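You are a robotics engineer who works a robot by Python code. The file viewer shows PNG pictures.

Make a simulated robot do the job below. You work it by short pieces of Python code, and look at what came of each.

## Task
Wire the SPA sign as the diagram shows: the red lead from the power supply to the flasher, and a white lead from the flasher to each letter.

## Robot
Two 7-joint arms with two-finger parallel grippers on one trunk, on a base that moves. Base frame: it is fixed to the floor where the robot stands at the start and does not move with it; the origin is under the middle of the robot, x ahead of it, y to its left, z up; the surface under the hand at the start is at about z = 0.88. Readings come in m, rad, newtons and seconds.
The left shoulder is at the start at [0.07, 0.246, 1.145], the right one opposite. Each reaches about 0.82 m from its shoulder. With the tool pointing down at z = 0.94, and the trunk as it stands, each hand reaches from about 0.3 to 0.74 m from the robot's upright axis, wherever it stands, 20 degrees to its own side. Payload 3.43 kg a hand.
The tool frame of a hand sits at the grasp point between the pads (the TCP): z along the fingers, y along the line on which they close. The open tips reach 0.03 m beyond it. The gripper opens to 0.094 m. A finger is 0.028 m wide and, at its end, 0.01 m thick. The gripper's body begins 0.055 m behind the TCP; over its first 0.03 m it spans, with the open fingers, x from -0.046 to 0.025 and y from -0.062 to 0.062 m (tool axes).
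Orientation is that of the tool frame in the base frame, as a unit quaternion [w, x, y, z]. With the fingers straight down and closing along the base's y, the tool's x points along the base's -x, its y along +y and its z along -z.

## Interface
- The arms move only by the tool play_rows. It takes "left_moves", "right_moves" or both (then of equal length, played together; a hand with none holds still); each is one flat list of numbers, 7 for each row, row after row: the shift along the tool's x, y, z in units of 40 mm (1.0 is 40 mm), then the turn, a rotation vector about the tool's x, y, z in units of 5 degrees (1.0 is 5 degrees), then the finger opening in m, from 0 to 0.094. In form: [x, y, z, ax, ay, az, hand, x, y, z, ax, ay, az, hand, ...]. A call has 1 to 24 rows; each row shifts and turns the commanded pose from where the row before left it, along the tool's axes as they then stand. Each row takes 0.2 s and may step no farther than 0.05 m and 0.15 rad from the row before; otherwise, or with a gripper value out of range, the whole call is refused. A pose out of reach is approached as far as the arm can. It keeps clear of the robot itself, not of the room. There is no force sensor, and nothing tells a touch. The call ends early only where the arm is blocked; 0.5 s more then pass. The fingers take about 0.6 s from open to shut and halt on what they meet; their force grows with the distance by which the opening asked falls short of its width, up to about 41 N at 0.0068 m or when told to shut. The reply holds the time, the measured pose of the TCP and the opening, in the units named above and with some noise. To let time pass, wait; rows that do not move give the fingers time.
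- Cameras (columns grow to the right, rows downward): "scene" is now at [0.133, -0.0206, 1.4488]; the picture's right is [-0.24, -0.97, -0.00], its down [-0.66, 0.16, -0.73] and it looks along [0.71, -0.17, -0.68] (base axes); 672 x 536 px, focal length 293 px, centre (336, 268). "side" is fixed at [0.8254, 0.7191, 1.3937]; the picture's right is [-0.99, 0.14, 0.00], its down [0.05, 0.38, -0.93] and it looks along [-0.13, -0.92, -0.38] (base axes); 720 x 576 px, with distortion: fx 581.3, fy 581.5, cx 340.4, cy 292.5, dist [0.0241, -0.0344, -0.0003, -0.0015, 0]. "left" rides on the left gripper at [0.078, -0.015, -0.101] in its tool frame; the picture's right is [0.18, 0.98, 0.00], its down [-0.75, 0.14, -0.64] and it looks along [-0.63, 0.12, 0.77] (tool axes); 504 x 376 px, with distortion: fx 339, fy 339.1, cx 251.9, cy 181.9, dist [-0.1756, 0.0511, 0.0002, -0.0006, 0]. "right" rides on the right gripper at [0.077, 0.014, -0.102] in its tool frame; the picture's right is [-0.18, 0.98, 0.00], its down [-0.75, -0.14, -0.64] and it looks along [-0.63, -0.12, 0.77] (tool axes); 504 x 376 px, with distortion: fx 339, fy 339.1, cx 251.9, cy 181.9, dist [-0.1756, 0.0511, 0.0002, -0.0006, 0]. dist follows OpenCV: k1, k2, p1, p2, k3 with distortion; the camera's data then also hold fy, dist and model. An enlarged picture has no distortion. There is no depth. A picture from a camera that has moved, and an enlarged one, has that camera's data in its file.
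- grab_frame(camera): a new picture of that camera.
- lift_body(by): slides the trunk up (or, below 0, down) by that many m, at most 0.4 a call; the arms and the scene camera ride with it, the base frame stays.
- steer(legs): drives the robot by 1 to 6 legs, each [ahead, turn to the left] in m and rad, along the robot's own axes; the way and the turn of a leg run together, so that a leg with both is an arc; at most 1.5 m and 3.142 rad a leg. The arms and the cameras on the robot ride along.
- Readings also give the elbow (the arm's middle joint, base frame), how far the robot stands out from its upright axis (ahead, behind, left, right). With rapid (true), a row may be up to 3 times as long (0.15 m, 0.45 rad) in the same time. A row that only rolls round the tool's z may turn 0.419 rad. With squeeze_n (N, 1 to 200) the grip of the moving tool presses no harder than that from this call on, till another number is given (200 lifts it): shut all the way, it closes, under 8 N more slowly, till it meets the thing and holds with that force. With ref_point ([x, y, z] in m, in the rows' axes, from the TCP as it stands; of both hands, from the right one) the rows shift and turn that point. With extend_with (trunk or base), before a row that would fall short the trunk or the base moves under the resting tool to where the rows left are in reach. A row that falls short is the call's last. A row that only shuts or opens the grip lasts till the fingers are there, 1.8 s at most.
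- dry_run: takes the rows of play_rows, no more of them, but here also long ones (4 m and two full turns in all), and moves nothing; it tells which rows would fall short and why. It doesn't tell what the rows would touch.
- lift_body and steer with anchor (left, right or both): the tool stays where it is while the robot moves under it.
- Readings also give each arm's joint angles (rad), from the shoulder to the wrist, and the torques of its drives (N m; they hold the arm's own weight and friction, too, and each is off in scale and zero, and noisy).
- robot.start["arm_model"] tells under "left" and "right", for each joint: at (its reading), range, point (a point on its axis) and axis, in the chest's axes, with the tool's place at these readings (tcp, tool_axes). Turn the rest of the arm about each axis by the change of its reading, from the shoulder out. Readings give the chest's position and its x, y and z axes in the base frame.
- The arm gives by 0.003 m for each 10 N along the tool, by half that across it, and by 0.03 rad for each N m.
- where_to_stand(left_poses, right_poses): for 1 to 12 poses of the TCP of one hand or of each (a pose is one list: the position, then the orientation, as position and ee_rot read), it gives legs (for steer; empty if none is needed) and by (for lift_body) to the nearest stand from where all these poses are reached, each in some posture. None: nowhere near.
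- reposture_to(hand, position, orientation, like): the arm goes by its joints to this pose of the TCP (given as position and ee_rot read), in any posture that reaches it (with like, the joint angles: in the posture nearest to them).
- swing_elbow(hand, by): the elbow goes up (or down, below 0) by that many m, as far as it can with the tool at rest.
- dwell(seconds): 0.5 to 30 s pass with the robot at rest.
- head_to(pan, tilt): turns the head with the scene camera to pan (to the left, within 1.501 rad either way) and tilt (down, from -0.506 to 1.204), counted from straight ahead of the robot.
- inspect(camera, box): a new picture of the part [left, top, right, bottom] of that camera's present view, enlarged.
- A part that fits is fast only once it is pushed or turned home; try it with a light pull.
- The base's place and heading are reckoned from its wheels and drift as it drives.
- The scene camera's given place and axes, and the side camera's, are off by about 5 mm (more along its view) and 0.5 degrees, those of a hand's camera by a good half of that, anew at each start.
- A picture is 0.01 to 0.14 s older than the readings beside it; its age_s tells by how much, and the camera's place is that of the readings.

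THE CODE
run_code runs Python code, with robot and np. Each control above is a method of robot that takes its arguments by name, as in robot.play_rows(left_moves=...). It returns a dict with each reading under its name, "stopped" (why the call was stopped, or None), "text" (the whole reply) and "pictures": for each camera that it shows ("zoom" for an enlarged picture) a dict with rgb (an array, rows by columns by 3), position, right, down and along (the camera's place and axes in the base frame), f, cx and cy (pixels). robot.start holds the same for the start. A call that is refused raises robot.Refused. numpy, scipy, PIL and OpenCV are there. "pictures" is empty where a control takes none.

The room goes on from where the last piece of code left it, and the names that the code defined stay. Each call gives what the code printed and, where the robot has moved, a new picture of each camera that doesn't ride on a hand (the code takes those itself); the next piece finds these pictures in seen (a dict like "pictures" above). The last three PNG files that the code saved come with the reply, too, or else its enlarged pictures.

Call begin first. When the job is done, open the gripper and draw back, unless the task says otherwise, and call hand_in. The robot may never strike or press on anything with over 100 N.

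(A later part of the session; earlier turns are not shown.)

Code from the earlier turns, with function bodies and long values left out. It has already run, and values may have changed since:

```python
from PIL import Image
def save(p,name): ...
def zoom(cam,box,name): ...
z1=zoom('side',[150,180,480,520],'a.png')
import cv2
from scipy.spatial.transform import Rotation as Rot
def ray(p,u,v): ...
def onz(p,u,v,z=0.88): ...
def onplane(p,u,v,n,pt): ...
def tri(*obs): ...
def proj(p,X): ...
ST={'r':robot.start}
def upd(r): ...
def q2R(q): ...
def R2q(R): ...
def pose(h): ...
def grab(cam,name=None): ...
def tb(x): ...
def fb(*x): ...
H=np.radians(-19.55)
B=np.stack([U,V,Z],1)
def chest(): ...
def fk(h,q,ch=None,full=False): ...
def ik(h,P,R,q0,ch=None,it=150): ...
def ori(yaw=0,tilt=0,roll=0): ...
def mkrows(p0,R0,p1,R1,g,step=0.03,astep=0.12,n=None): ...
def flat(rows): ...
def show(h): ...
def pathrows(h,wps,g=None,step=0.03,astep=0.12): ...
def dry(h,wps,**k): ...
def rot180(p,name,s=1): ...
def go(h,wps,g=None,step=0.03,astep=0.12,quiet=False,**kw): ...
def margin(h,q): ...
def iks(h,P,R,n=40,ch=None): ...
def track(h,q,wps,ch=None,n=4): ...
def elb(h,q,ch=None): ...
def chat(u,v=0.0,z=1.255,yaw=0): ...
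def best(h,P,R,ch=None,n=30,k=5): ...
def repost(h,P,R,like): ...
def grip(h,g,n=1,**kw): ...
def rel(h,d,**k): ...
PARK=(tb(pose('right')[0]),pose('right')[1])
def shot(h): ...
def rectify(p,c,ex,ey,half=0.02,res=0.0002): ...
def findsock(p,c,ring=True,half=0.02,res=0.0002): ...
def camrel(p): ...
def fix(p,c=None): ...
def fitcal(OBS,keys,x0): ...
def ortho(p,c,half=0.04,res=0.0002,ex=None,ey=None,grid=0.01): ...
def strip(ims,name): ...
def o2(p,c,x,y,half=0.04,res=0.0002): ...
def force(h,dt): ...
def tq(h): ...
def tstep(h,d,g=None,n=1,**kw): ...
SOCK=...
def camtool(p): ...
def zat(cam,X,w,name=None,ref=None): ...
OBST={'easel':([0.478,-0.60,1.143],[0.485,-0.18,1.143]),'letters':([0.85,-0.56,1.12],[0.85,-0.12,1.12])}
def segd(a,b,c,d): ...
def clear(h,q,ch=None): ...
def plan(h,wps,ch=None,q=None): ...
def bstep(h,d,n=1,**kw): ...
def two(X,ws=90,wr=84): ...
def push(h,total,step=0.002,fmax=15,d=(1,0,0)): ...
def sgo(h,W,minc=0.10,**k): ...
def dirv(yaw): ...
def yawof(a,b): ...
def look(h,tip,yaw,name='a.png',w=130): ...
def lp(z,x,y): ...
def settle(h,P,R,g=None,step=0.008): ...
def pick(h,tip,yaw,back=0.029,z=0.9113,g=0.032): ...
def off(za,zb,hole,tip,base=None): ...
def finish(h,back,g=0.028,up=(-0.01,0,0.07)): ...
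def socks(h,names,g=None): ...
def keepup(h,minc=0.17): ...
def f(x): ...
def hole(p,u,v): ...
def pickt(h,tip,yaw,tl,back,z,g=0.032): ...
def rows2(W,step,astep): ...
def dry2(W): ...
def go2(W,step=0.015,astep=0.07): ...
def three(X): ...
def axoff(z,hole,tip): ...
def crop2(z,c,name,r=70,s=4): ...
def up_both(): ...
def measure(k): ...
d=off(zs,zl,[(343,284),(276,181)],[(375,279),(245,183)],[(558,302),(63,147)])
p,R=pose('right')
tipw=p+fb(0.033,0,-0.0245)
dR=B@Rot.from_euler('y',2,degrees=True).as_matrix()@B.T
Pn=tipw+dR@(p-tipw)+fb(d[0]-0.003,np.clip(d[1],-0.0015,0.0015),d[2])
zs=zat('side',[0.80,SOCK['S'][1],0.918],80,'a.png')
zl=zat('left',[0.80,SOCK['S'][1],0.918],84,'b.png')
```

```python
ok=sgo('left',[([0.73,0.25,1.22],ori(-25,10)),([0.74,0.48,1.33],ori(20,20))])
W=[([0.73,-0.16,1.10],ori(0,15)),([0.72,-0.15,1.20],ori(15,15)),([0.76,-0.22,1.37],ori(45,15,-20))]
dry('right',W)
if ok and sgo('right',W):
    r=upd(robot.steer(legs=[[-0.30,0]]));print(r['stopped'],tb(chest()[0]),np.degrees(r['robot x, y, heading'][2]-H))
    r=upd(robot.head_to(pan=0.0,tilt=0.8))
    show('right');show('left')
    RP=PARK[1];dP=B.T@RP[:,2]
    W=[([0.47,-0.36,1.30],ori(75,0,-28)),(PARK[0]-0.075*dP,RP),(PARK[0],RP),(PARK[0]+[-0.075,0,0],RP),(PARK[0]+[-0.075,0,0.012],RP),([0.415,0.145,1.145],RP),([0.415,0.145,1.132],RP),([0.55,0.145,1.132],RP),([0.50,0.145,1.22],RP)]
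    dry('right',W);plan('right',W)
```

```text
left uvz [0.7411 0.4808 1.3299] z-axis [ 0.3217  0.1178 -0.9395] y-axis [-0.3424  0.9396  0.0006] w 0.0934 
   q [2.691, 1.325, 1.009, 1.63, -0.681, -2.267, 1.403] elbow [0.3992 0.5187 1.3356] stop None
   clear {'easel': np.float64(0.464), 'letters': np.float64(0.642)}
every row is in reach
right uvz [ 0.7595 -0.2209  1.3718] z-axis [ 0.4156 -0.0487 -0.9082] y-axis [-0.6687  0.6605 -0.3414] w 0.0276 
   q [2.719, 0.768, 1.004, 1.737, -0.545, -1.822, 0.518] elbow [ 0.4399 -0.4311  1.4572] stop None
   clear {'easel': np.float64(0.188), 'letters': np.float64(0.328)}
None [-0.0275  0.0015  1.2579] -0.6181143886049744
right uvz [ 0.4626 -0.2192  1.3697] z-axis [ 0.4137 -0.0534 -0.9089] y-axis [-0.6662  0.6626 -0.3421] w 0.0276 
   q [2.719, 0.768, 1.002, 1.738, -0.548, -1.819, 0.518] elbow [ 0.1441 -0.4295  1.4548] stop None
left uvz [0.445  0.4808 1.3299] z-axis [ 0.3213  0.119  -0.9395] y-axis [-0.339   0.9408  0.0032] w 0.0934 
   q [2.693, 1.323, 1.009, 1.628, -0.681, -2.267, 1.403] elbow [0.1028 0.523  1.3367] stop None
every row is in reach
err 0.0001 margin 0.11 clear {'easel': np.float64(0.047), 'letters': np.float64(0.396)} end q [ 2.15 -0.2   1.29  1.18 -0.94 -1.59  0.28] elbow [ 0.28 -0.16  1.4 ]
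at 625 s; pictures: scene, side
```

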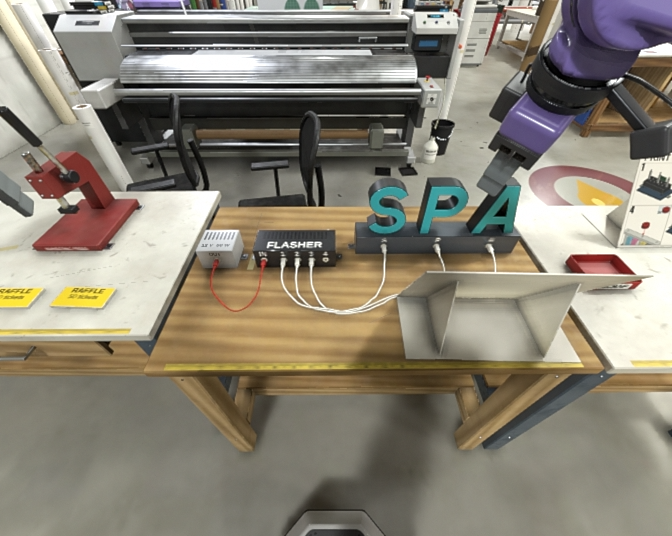

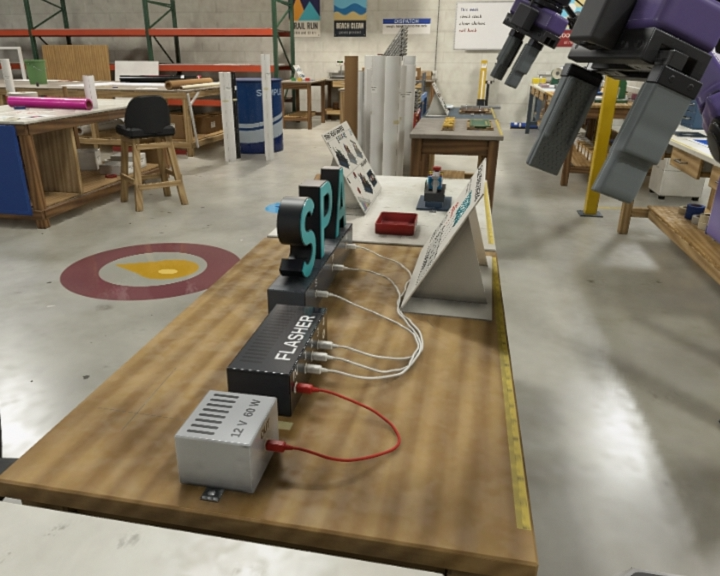

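```python
go('right',[([0.47,-0.36,1.30],ori(75,0,-28)),(PARK[0]-0.10*dP,RP),(PARK[0]-0.06*dP,RP)],g=0.06,step=0.02)
upd(robot.dwell(seconds=0.5));pr=fix(shot('right'));save(pr,'a.png')
z=zat('side',PARK[0]+[0,0,0.03],110,'b.png')
```

```text
right uvz [ 0.4579 -0.3903  1.1852] z-axis [ 0.5006 -0.0135 -0.8656] y-axis [-0.8649  0.035  -0.5007] w 0.0598 
   q [2.543, 1.529, 0.866, 2.087, -1.216, -1.602, -0.501] elbow [ 0.0716 -0.5336  1.2733] stop None
at 629 s; pictures: scene, side, a.png, b.png
```

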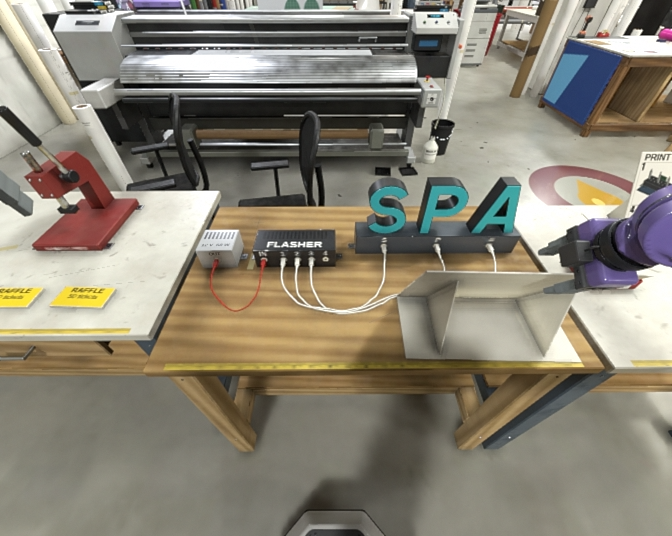

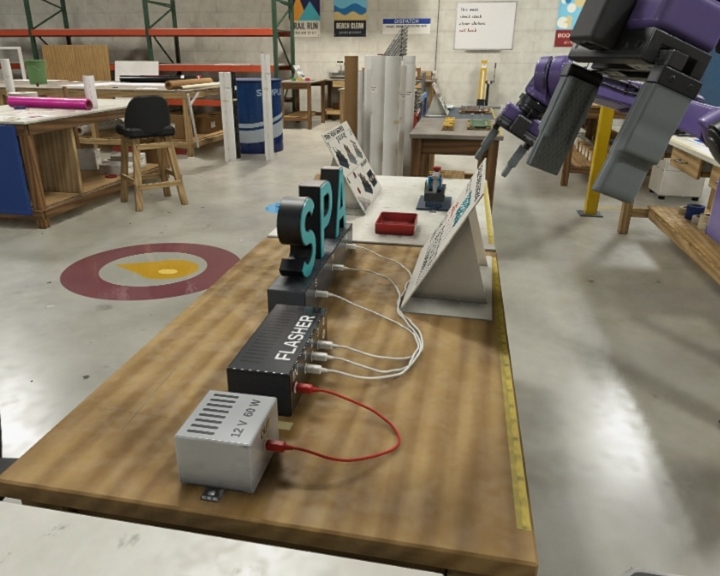

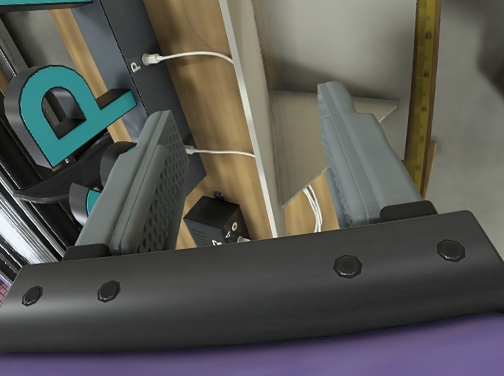

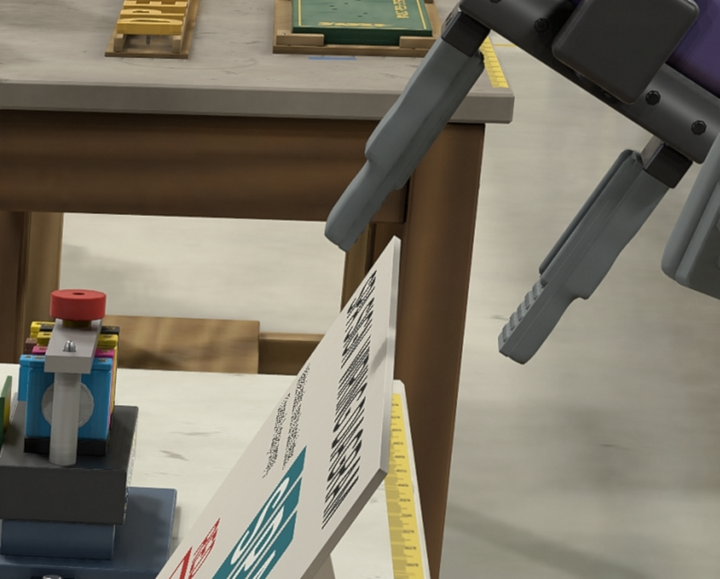

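```python
p,R=pose('right');ys=[]
for uv in [(224,3),(251,125),(277,235)]:
    X=onplane(pr,*uv,R[:,2],p+0.052*R[:,2]);print(R.T@(X-p));ys.append((R.T@(X-p))[1])
dy=float(np.clip(ys[1],-0.006,0.006))
G=tb(p+0.0615*R[:,2]+dy*R[:,1]);print(G,PARK[0])
go('right',[(G,R)],g=0.04,step=0.012)
grip('right',0.014);t0=tq('right');grip('right',0.0);show('right');print(force('right',tq('right')-t0))
save(shot('right'),'a.png')
```

```text
[ 0.0443 -0.0009  0.052 ]
[-0.016  -0.0012  0.052 ]
[-0.1016 -0.0003  0.052 ]
[ 0.4924 -0.3935  1.1315] [ 0.4894 -0.3911  1.132 ]
right uvz [ 0.4912 -0.3917  1.1308] z-axis [ 0.5006 -0.0135 -0.8656] y-axis [-0.8649  0.035  -0.5007] w 0.0395 
   q [2.429, 1.433, 0.782, 2.007, -1.361, -1.349, -0.569] elbow [ 0.0881 -0.5275  1.2874] stop None
right width 0.0135 None
right width 0.0072 None
right uvz [ 0.4912 -0.3918  1.1307] z-axis [ 0.5007 -0.0127 -0.8655] y-axis [-0.8649  0.0324 -0.5008] w 0.0072 
   q [2.429, 1.435, 0.782, 2.007, -1.363, -1.346, -0.572] elbow [ 0.0908 -0.5268  1.2871] stop None
[ 0.5576 -0.1816 -0.2683]
at 632 s; pictures: scene, side, a.png
```

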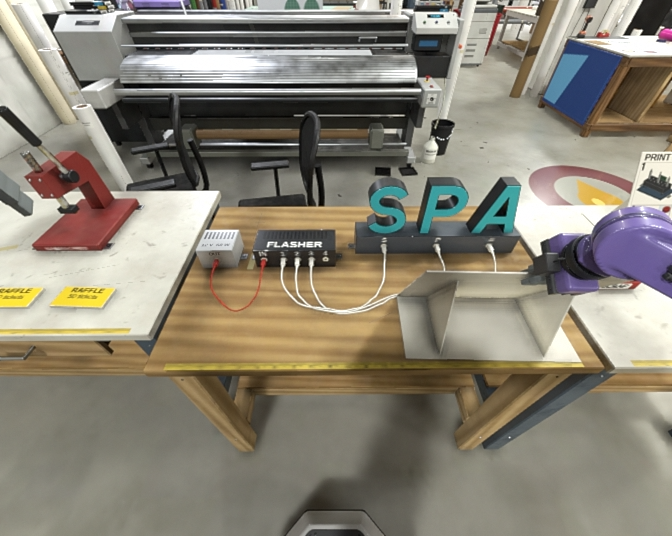

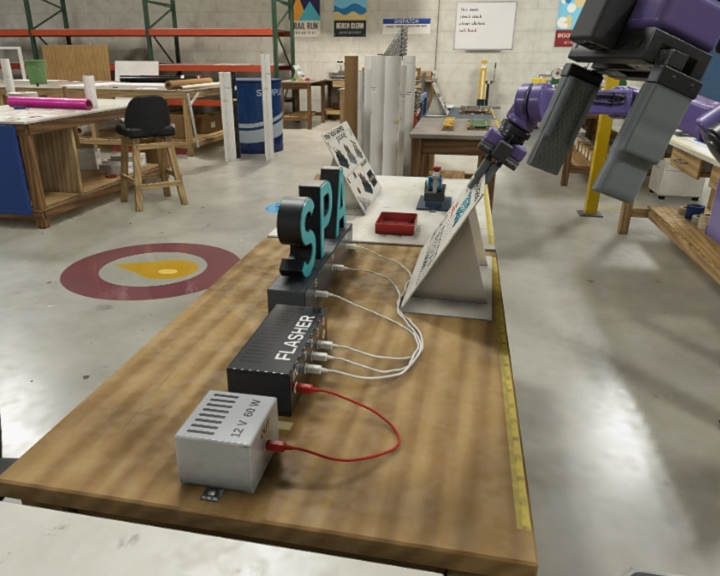

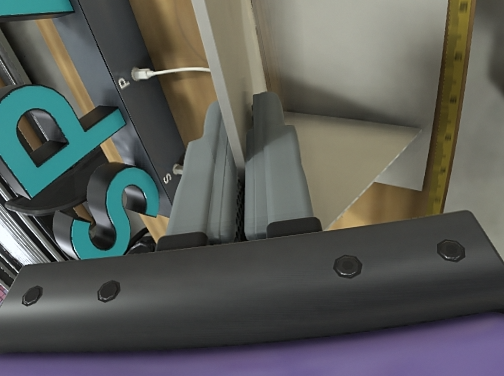

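```python
G1=tb(pose('right')[0]);RG=pose('right')[1]
go('right',[(G1+[-0.004,0,0.002],RG),(G1+[-0.08,0,0.003],RG),(G1+[-0.08,0,0.013],RG)],step=0.008)
zs=zat('side',[0.62,0.05,0.89],260,'a.png')
```

```text
right uvz [ 0.4102 -0.391   1.1451] z-axis [ 0.5035 -0.0162 -0.8639] y-axis [-0.8631  0.036  -0.5037] w 0.0072 
   q [2.496, 1.785, 0.895, 2.286, -1.316, -1.7, -0.478] elbow [ 0.026  -0.5337  1.2135] stop None
at 636 s; pictures: scene, side, a.png
```

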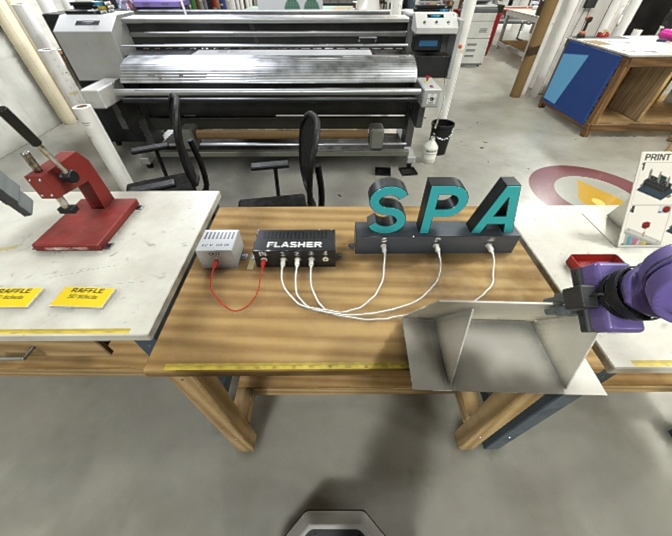

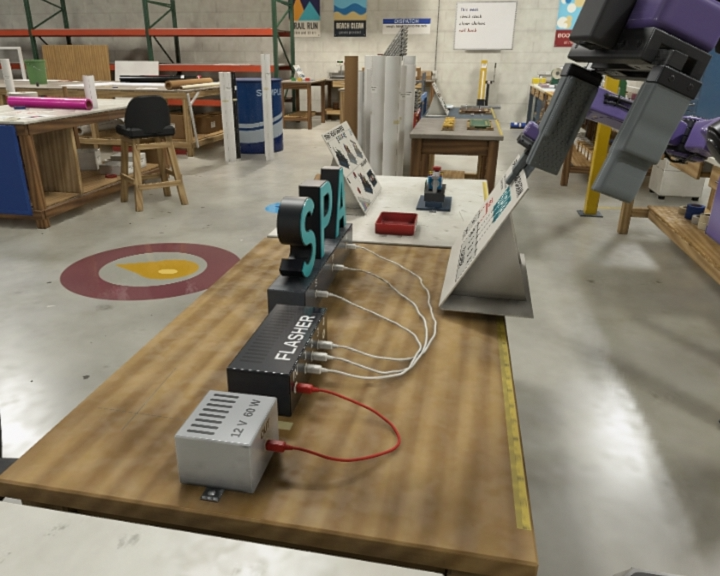

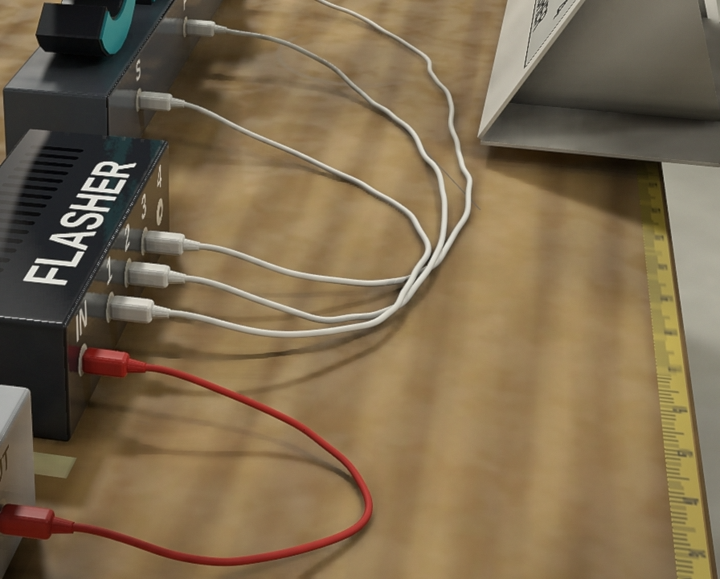

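```python
W=[([0.405,-0.39,1.147],RG),([0.405,0.1435,1.147],RG)]
dry('right',W)
if go('right',W,step=0.014):
    upd(robot.dwell(seconds=0.5))
    zs=zat('side',[0.60,0.15,0.89],300,'a.png')
```

```text
every row is in reach
right uvz [0.4065 0.1462 1.1455] z-axis [ 0.5045 -0.0127 -0.8633] y-axis [-0.8628  0.0295 -0.5047] w 0.0072 
   q [2.22, -0.178, 1.243, 1.592, -1.033, -1.457, 0.597] elbow [ 0.2702 -0.1689  1.42  ] stop None
at 646 s; pictures: scene, side, a.png
```

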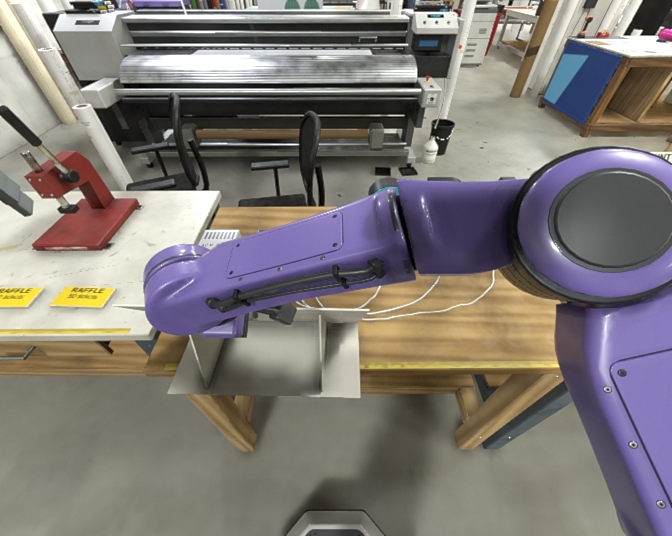

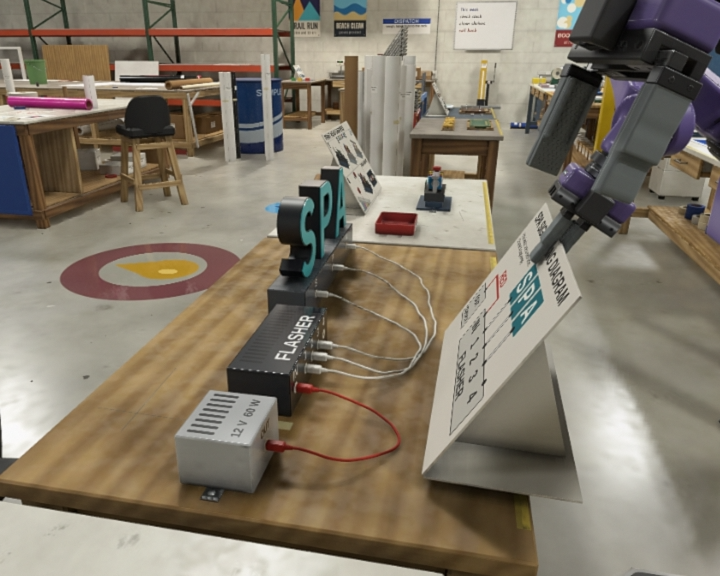

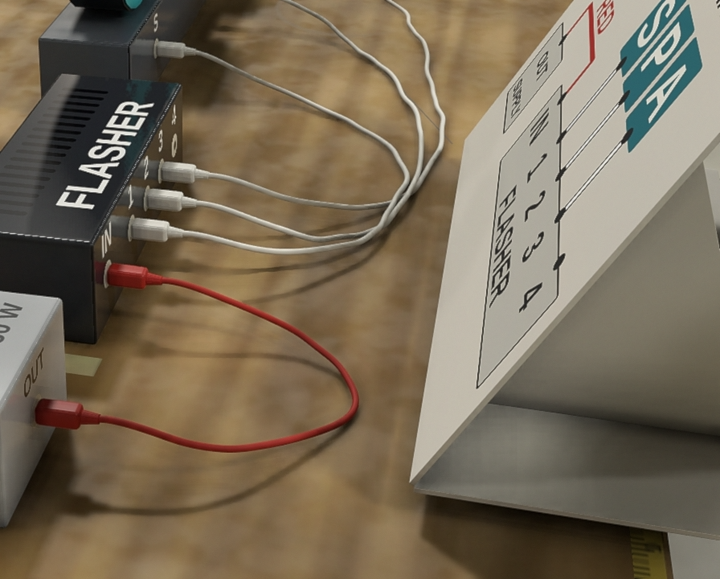

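```python
bstep('right',[0,-0.002,-0.010],n=3);t0=tq('right')
for i in range(4):
    bstep('right',[0,0,-0.0013]);print(tb(pose('right')[0]),force('right',tq('right')-t0))
zs=zat('side',[0.55,0.35,0.89],140,'b.png')
```

```text
[0.4061 0.1422 1.1355] [-2.0932 -2.4782  2.2664]
[0.4069 0.1417 1.1324] [-2.5766 -1.2227  1.0147]
[0.4068 0.1417 1.1324] [-1.9808 -3.1212  0.9037]
[0.4056 0.1425 1.1336] [-2.3407 -2.7718  2.3604]
at 649 s; pictures: scene, side, b.png
```

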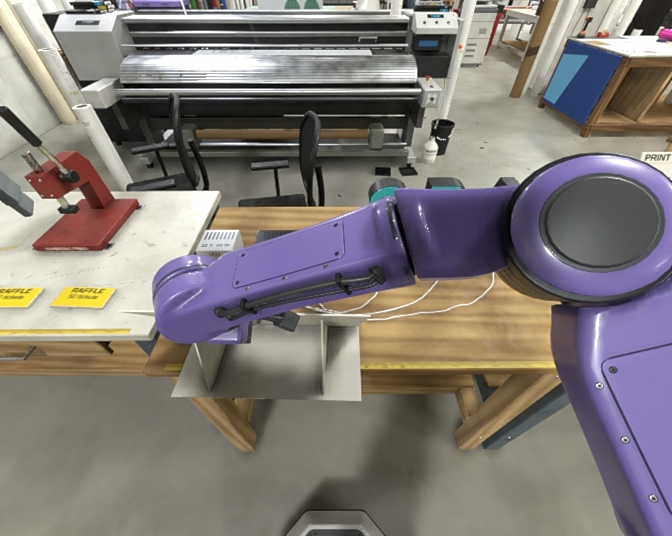

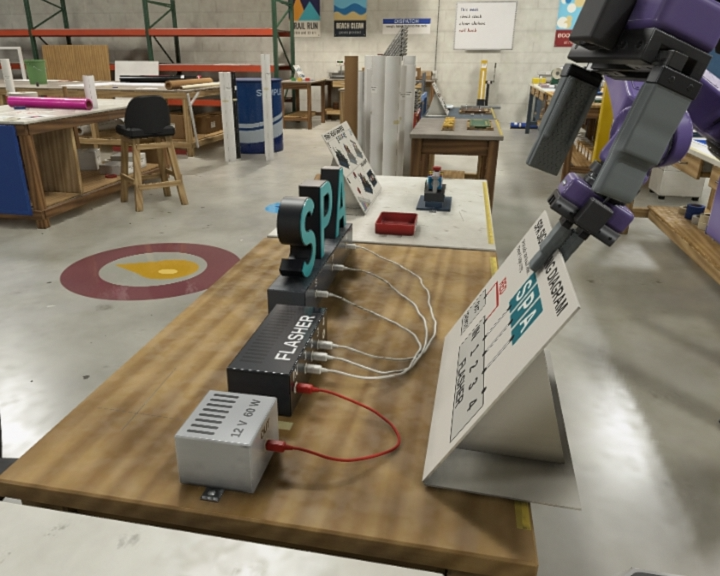

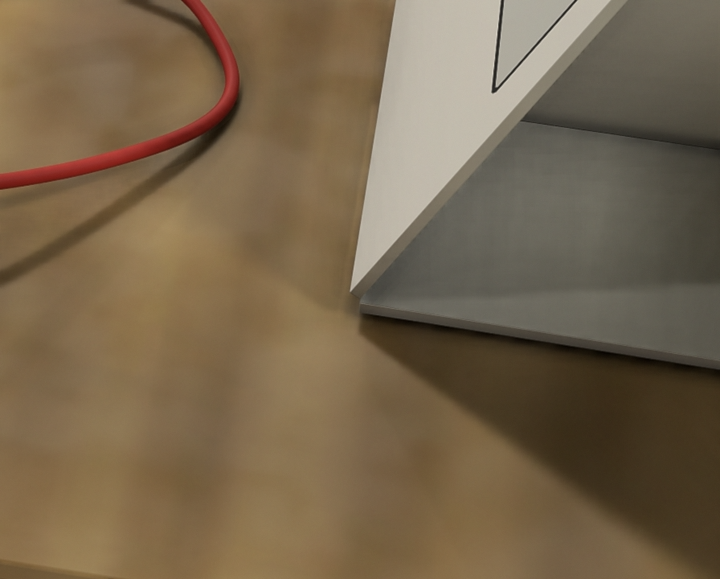

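```python
t0=tq('right')
bstep('right',[0.05,0,0],n=10);show('right');print(force('right',tq('right')-t0))
zs=zat('side',[0.66,0.15,0.90],260,'a.png')
```

```text
right uvz [0.4573 0.1439 1.1324] z-axis [ 0.5035 -0.0143 -0.8639] y-axis [-0.8634  0.029  -0.5037] w 0.0072 
   q [2.108, -0.182, 1.206, 1.45, -1.1, -1.44, 0.482] elbow [ 0.2885 -0.1682  1.3907] stop None
[ 0.8648 -0.001  -1.921 ]
at 651 s; pictures: scene, side, a.png
```

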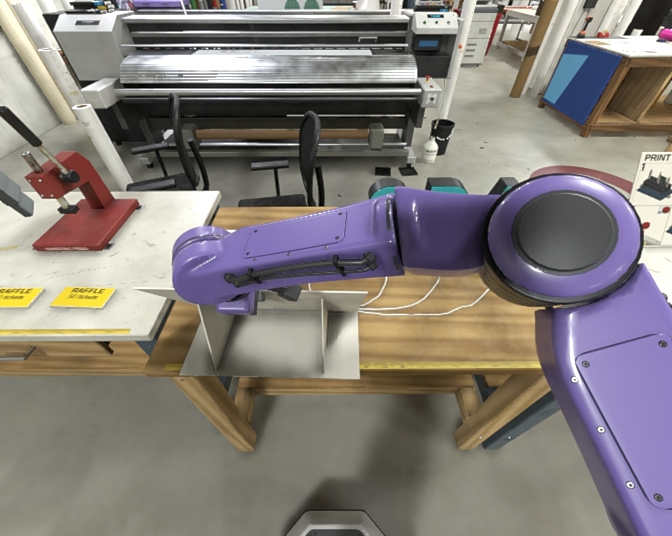

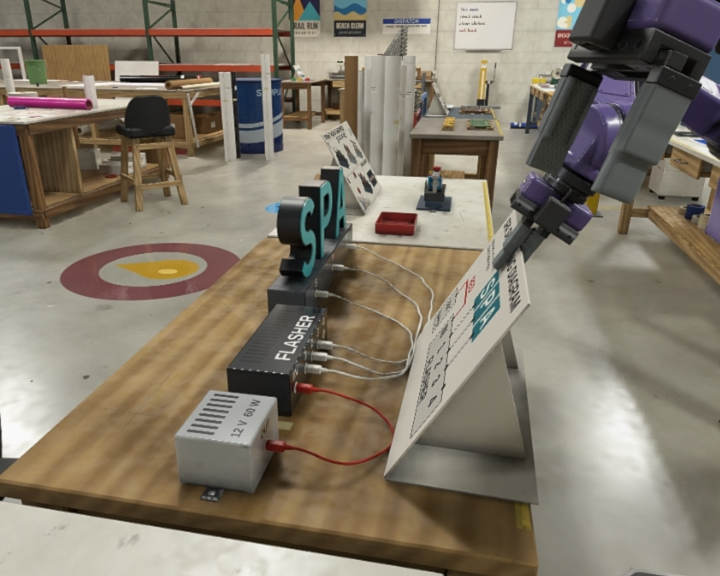

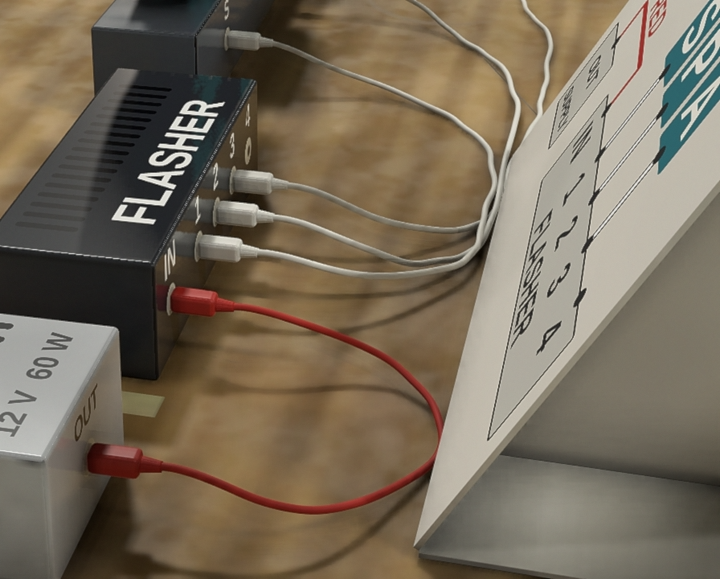

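```python
bstep('right',[0.035,0,0],n=10);show('right');print(force('right',tq('right')-t0))
zs=zat('side',[0.68,0.18,0.90],240,'a.png')
```

```text
right uvz [0.4901 0.1446 1.132 ] z-axis [ 0.5039 -0.014  -0.8636] y-axis [-0.8632  0.0279 -0.5041] w 0.0072 
   q [2.061, -0.202, 1.183, 1.323, -1.105, -1.424, 0.377] elbow [ 0.291  -0.1632  1.38  ] stop None
[ 2.6795  2.3941 -3.4867]
at 653 s; pictures: scene, side, a.png
```

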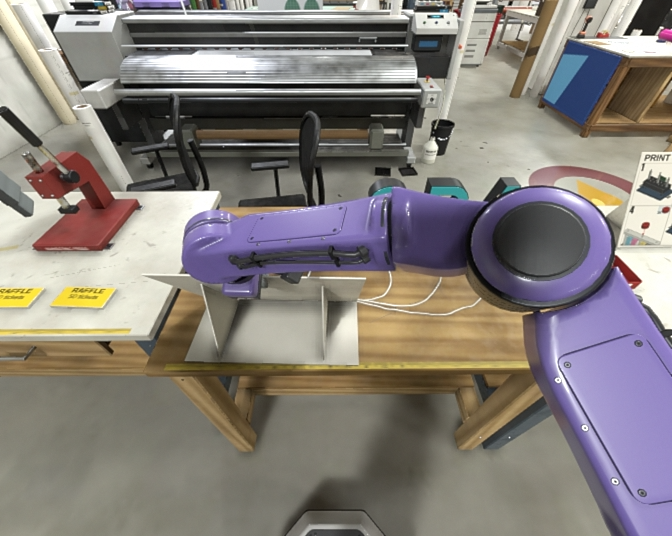

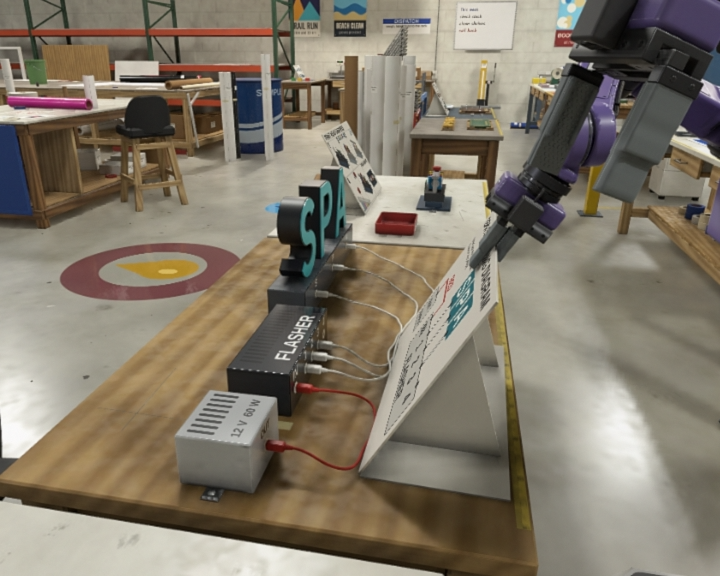

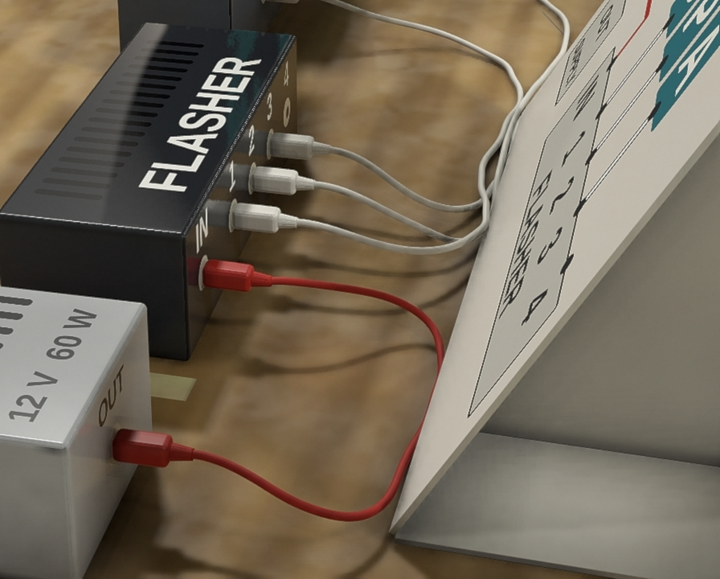

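```python
bstep('right',[0.025,0,0],n=10);show('right');print(force('right',tq('right')-t0))
zs=zat('side',[0.70,0.20,0.90],220,'a.png')
zE=zoom('side',[150,180,480,520],'b.png')
print('first place: near-left',tb(onz(z1,586,527,0.888)),'foot-left',tb(onz(z1,339,490,0.89)),'near-right',tb(onz(z1,606,275,0.888)))
```

```text
right uvz [0.5141 0.1441 1.1313] z-axis [ 0.5049 -0.0124 -0.8631] y-axis [-0.8626  0.0284 -0.505 ] w 0.0072 
   q [2.011, -0.216, 1.19, 1.211, -1.112, -1.433, 0.295] elbow [ 0.2953 -0.1579  1.3644] stop None
[ 3.1313  2.487  -4.1418]
first place: near-left [0.5203 0.3559 0.888 ] foot-left [0.7087 0.3543 0.89  ] near-right [ 0.5109 -0.0609  0.888 ]
at 656 s; pictures: scene, side, a.png, b.png
```

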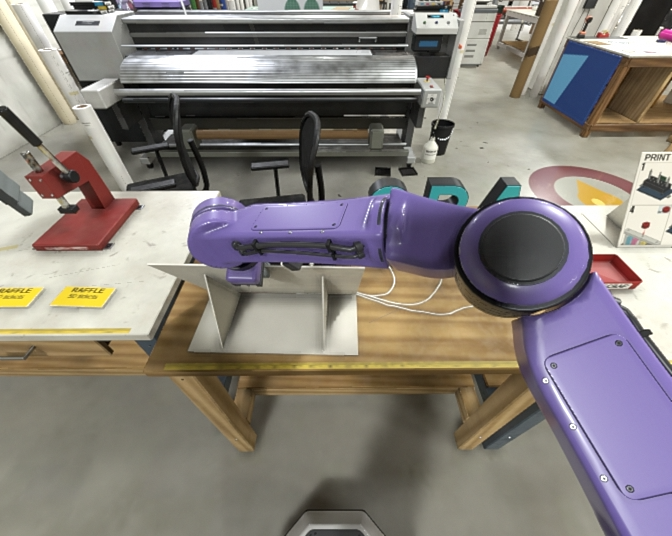

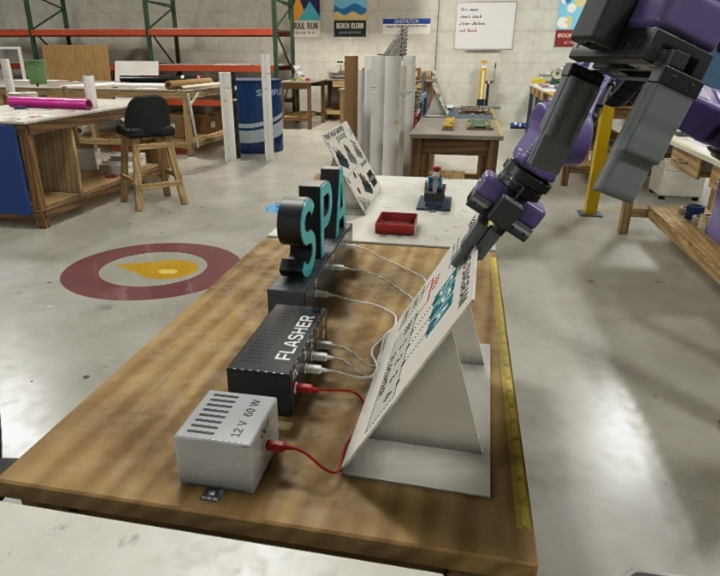

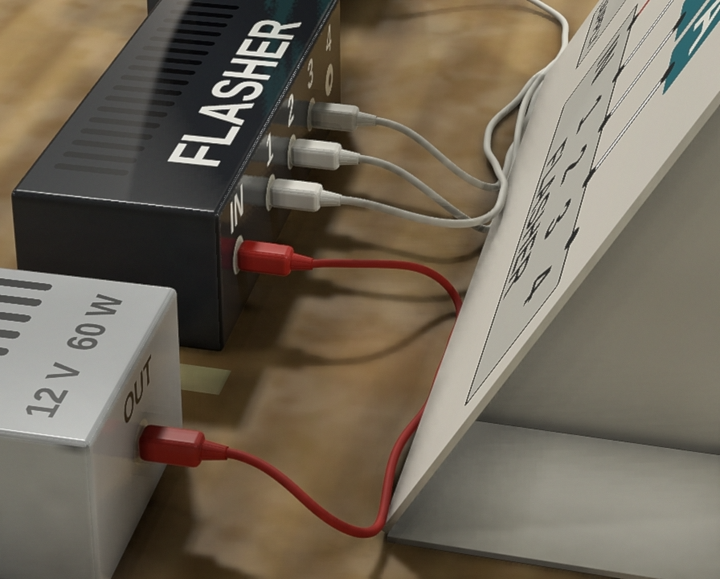

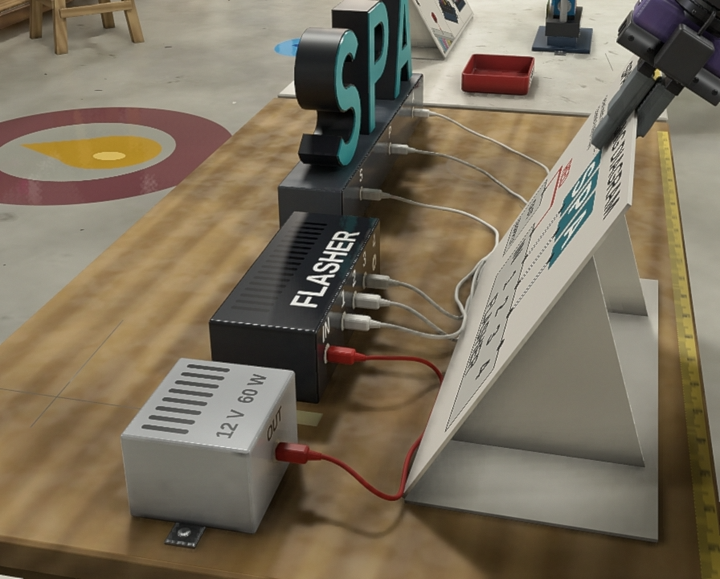

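```python
print('now: near-left',tb(onz(zE,658,538,0.888)),'foot-left',tb(onz(zE,405,497,0.89)),'near-right',tb(onz(zE,658,280,0.888)))
bstep('right',[0.022,0,0],n=11);show('right');print(force('right',tq('right')-t0))
zs=zat('side',[0.71,0.22,0.90],200,'a.png')
zE=zoom('side',[150,180,480,520],'b.png')
```

```text
now: near-left [0.4687 0.3573 0.888 ] foot-left [0.6571 0.3521 0.89  ] near-right [ 0.4544 -0.06    0.888 ]
right uvz [0.5364 0.1427 1.1318] z-axis [ 0.5007 -0.0109 -0.8655] y-axis [-0.8652  0.0254 -0.5008] w 0.0072 
   q [1.976, -0.243, 1.182, 1.105, -1.107, -1.428, 0.215] elbow [ 0.2976 -0.1522  1.3545] stop None
[ 2.6683  2.3448 -2.4234]
at 658 s; pictures: scene, side, a.png, b.png
```

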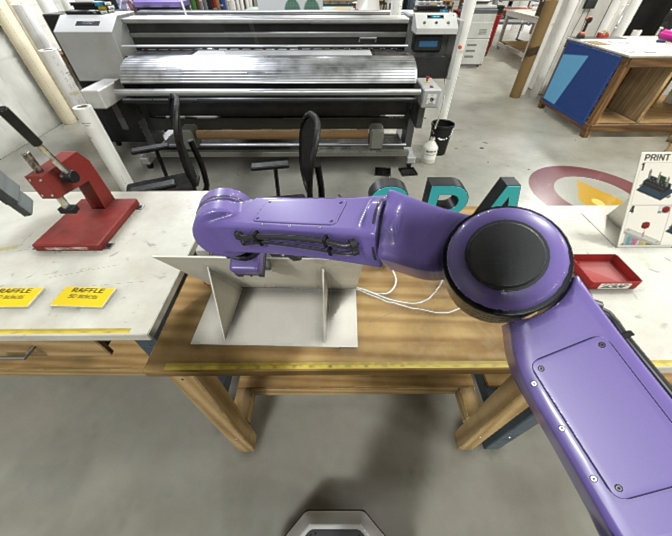

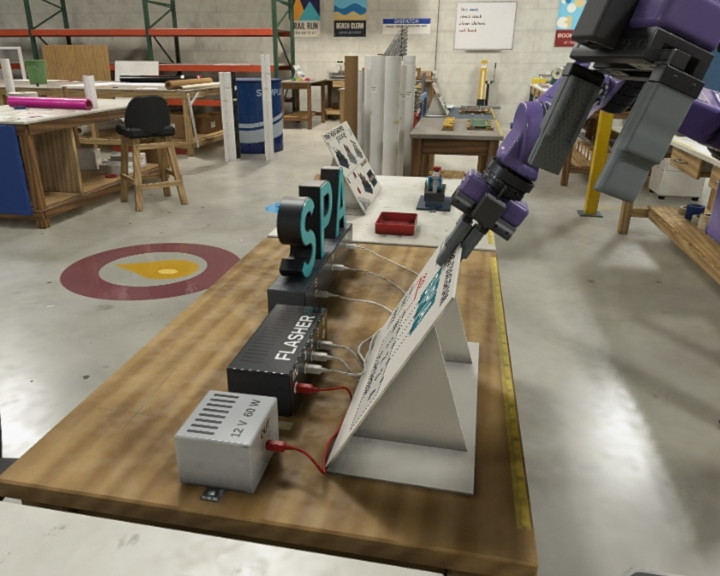

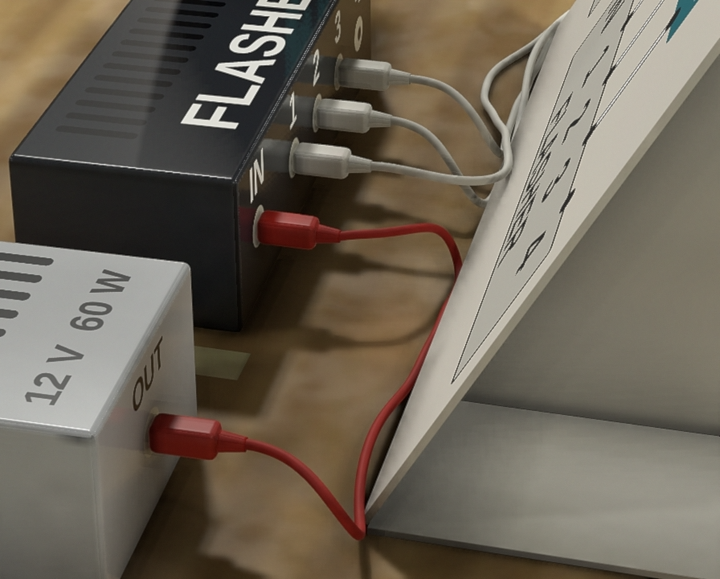

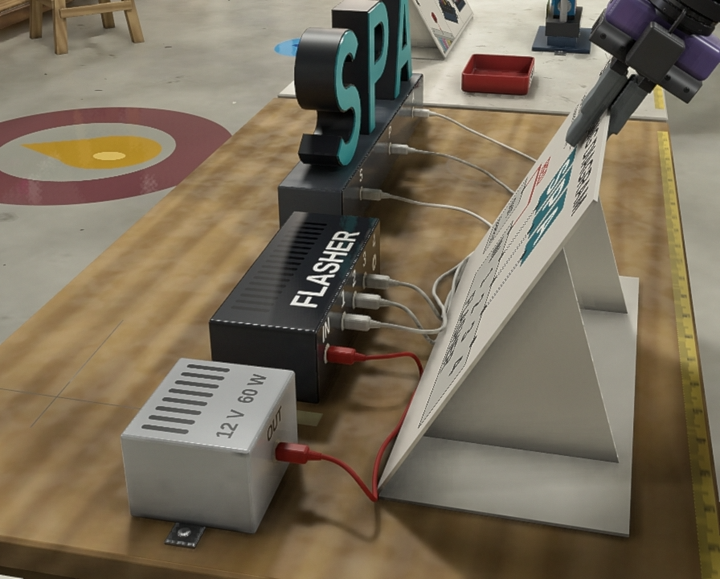

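```python
bstep('right',[0.003,0,0])
grip('right',0.015);grip('right',0.05)
rel('right',-0.09*(B.T@pose('right')[1][:,2]),step=0.015)
upd(robot.dwell(seconds=5))
zE=zoom('side',[150,180,480,520],'b.png')
Image.blend(Image.fromarray(z1['rgb']),Image.fromarray(zE['rgb']),0.55).save('a.png')
```

```text
right width 0.015 None
right width 0.0501 None
right uvz [0.4942 0.1459 1.2102] z-axis [ 0.5039 -0.014  -0.8636] y-axis [-0.8632  0.0279 -0.5041] w 0.0501 
   q [2.154, -0.194, 1.274, 1.227, -0.958, -1.557, 0.298] elbow [ 0.2734 -0.1617  1.402 ] stop None
at 667 s; pictures: scene, side, b.png, a.png
```

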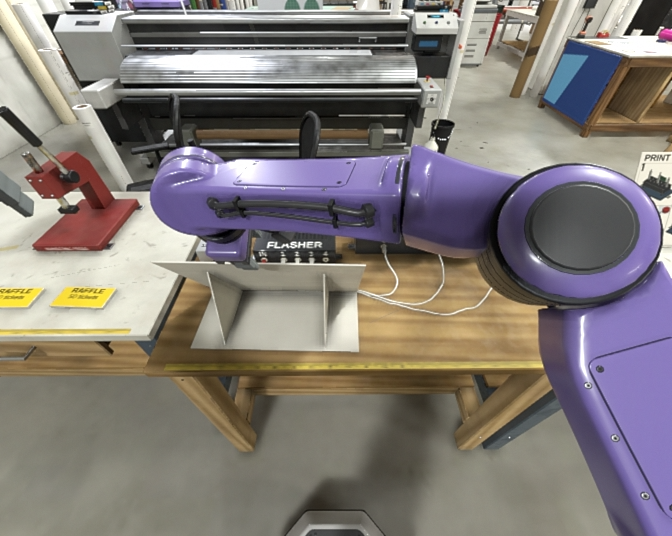

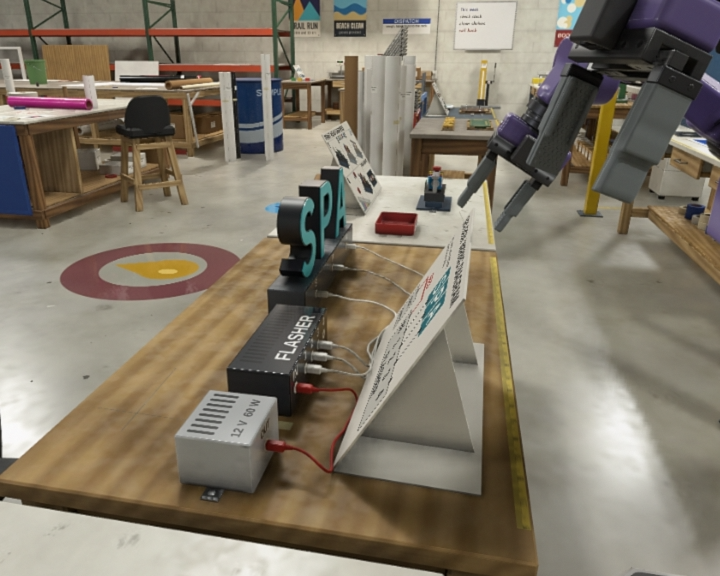

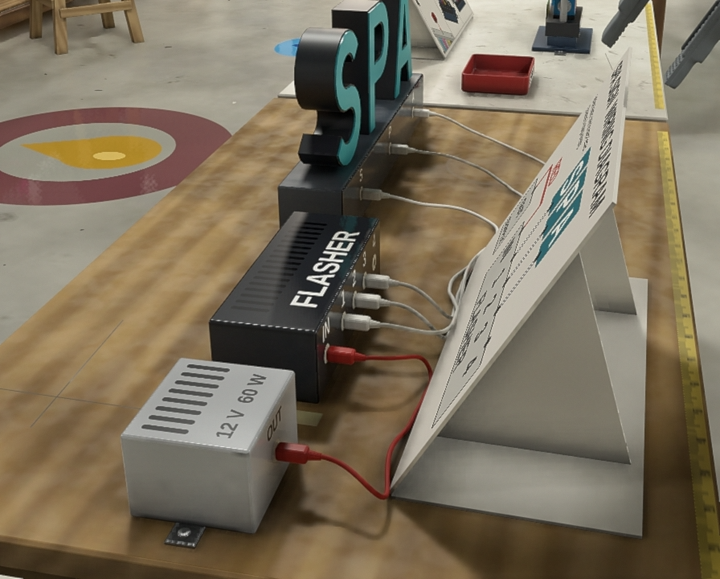

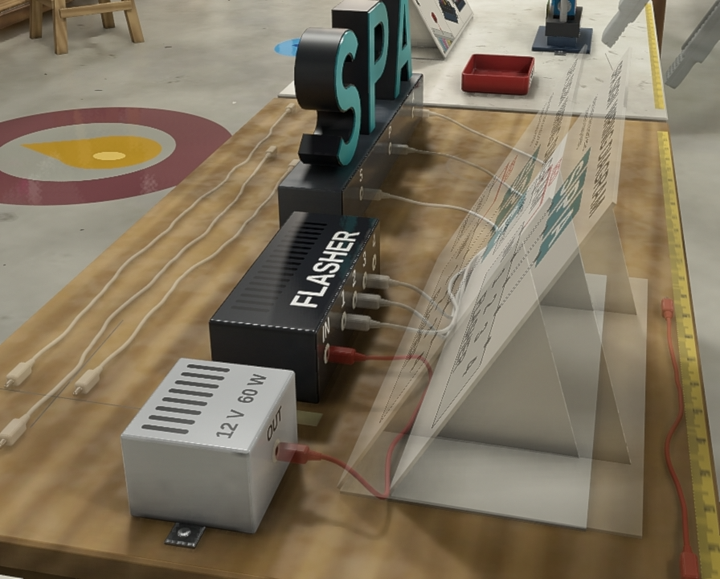

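```python
def corner(name=None):
    z=robot.inspect(camera='side',box=[430,440,520,510])['pictures']['zoom']
    if name: save(z,name)
    return z
c0=corner('a.png');upd(robot.dwell(seconds=30));c1=corner('b.png')
g=lambda z:z['rgb'].astype('f4').mean(2)
a=g(c0)[380:480,370:470];M=cv2.matchTemplate(g(c1)[340:520,330:510],a,cv2.TM_CCOEFF_NORMED);print(np.array(np.unravel_index(M.argmax(),M.shape))-40,M.max())
print('now: near-left',tb(onz(zE,642,535,0.888)),'near-right',tb(onz(zE,647,279,0.888)))
```

```text
[0 0] 0.9992861
now: near-left [0.48   0.3564 0.888 ] near-right [ 0.4662 -0.0601  0.888 ]
at 697 s; pictures: scene, side, a.png, b.png
```

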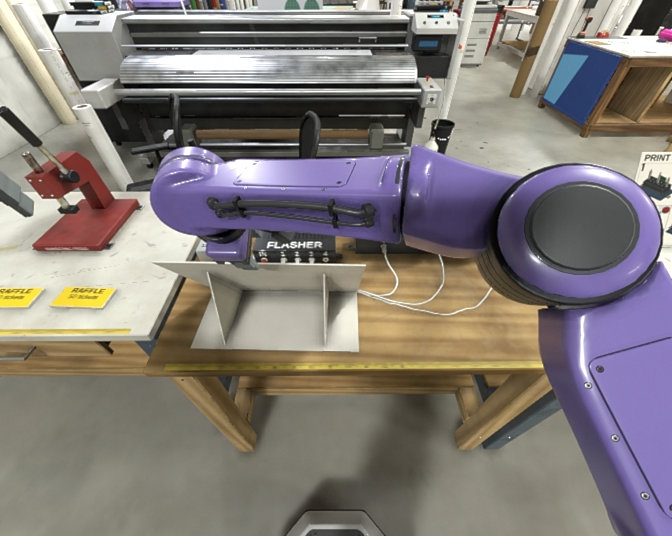

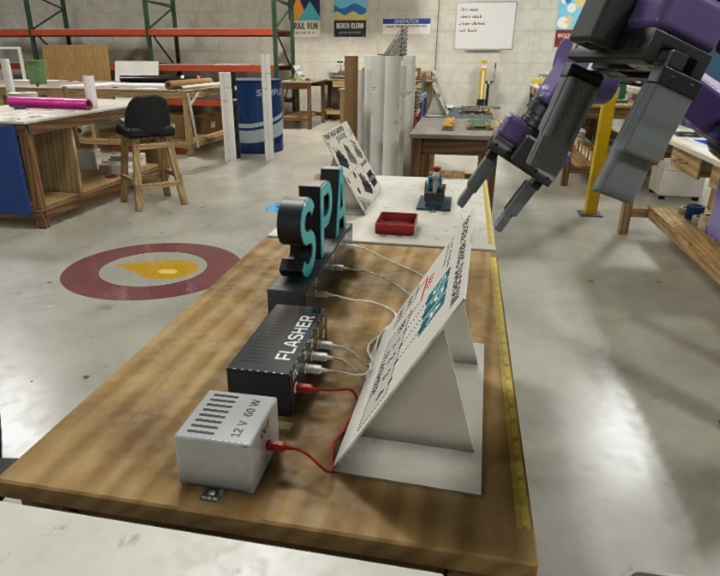

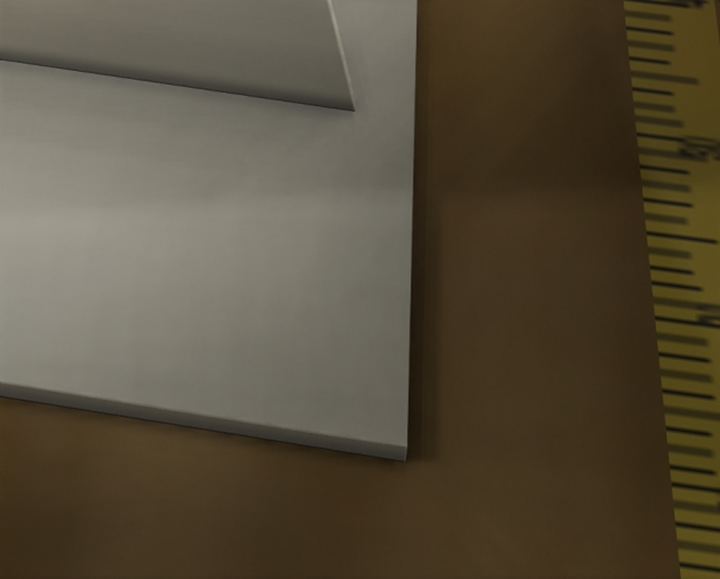

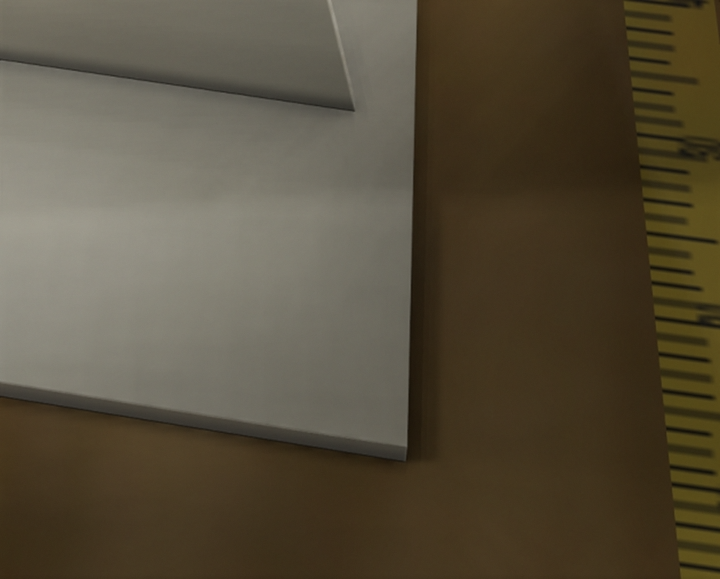

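```python
OBST['easel']=([0.513,-0.065,1.143],[0.527,0.356,1.143])
W=[([0.48,0.0,1.33],ori(80,5,-28)),([0.47,-0.33,1.37],ori(45,10,-20))]
dry('right',W);go('right',W,g=0.094)
r=upd(robot.steer(legs=[[0.20,0]]));print(r['stopped'],tb(chest()[0]))
r=upd(robot.head_to(pan=0.15,tilt=0.95))
show('left');show('right')
zh=zat('scene',[0.72,0.14,0.91],260,'a.png')
```

```text
every row is in reach
right uvz [ 0.4707 -0.3324  1.3676] z-axis [ 0.3568 -0.1117 -0.9275] y-axis [-0.6664  0.6654 -0.3365] w 0.094 
   q [2.621, 0.972, 1.075, 1.649, -0.581, -2.089, 0.45] elbow [ 0.1393 -0.4721  1.4111] stop None
None [ 0.1682 -0.001   1.2568]
left uvz [0.6416 0.4791 1.3294] z-axis [ 0.3212  0.1193 -0.9395] y-axis [-0.3408  0.9401  0.0029] w 0.0934 
   q [2.693, 1.321, 1.009, 1.628, -0.679, -2.269, 1.403] elbow [0.2977 0.5198 1.3332] stop None
right uvz [ 0.6683 -0.3332  1.3689] z-axis [ 0.3571 -0.1164 -0.9268] y-axis [-0.6643  0.6658 -0.3396] w 0.094 
   q [2.621, 0.97, 1.075, 1.648, -0.581, -2.089, 0.449] elbow [ 0.3377 -0.4746  1.4099] stop None
at 705 s; pictures: scene, side, a.png
```

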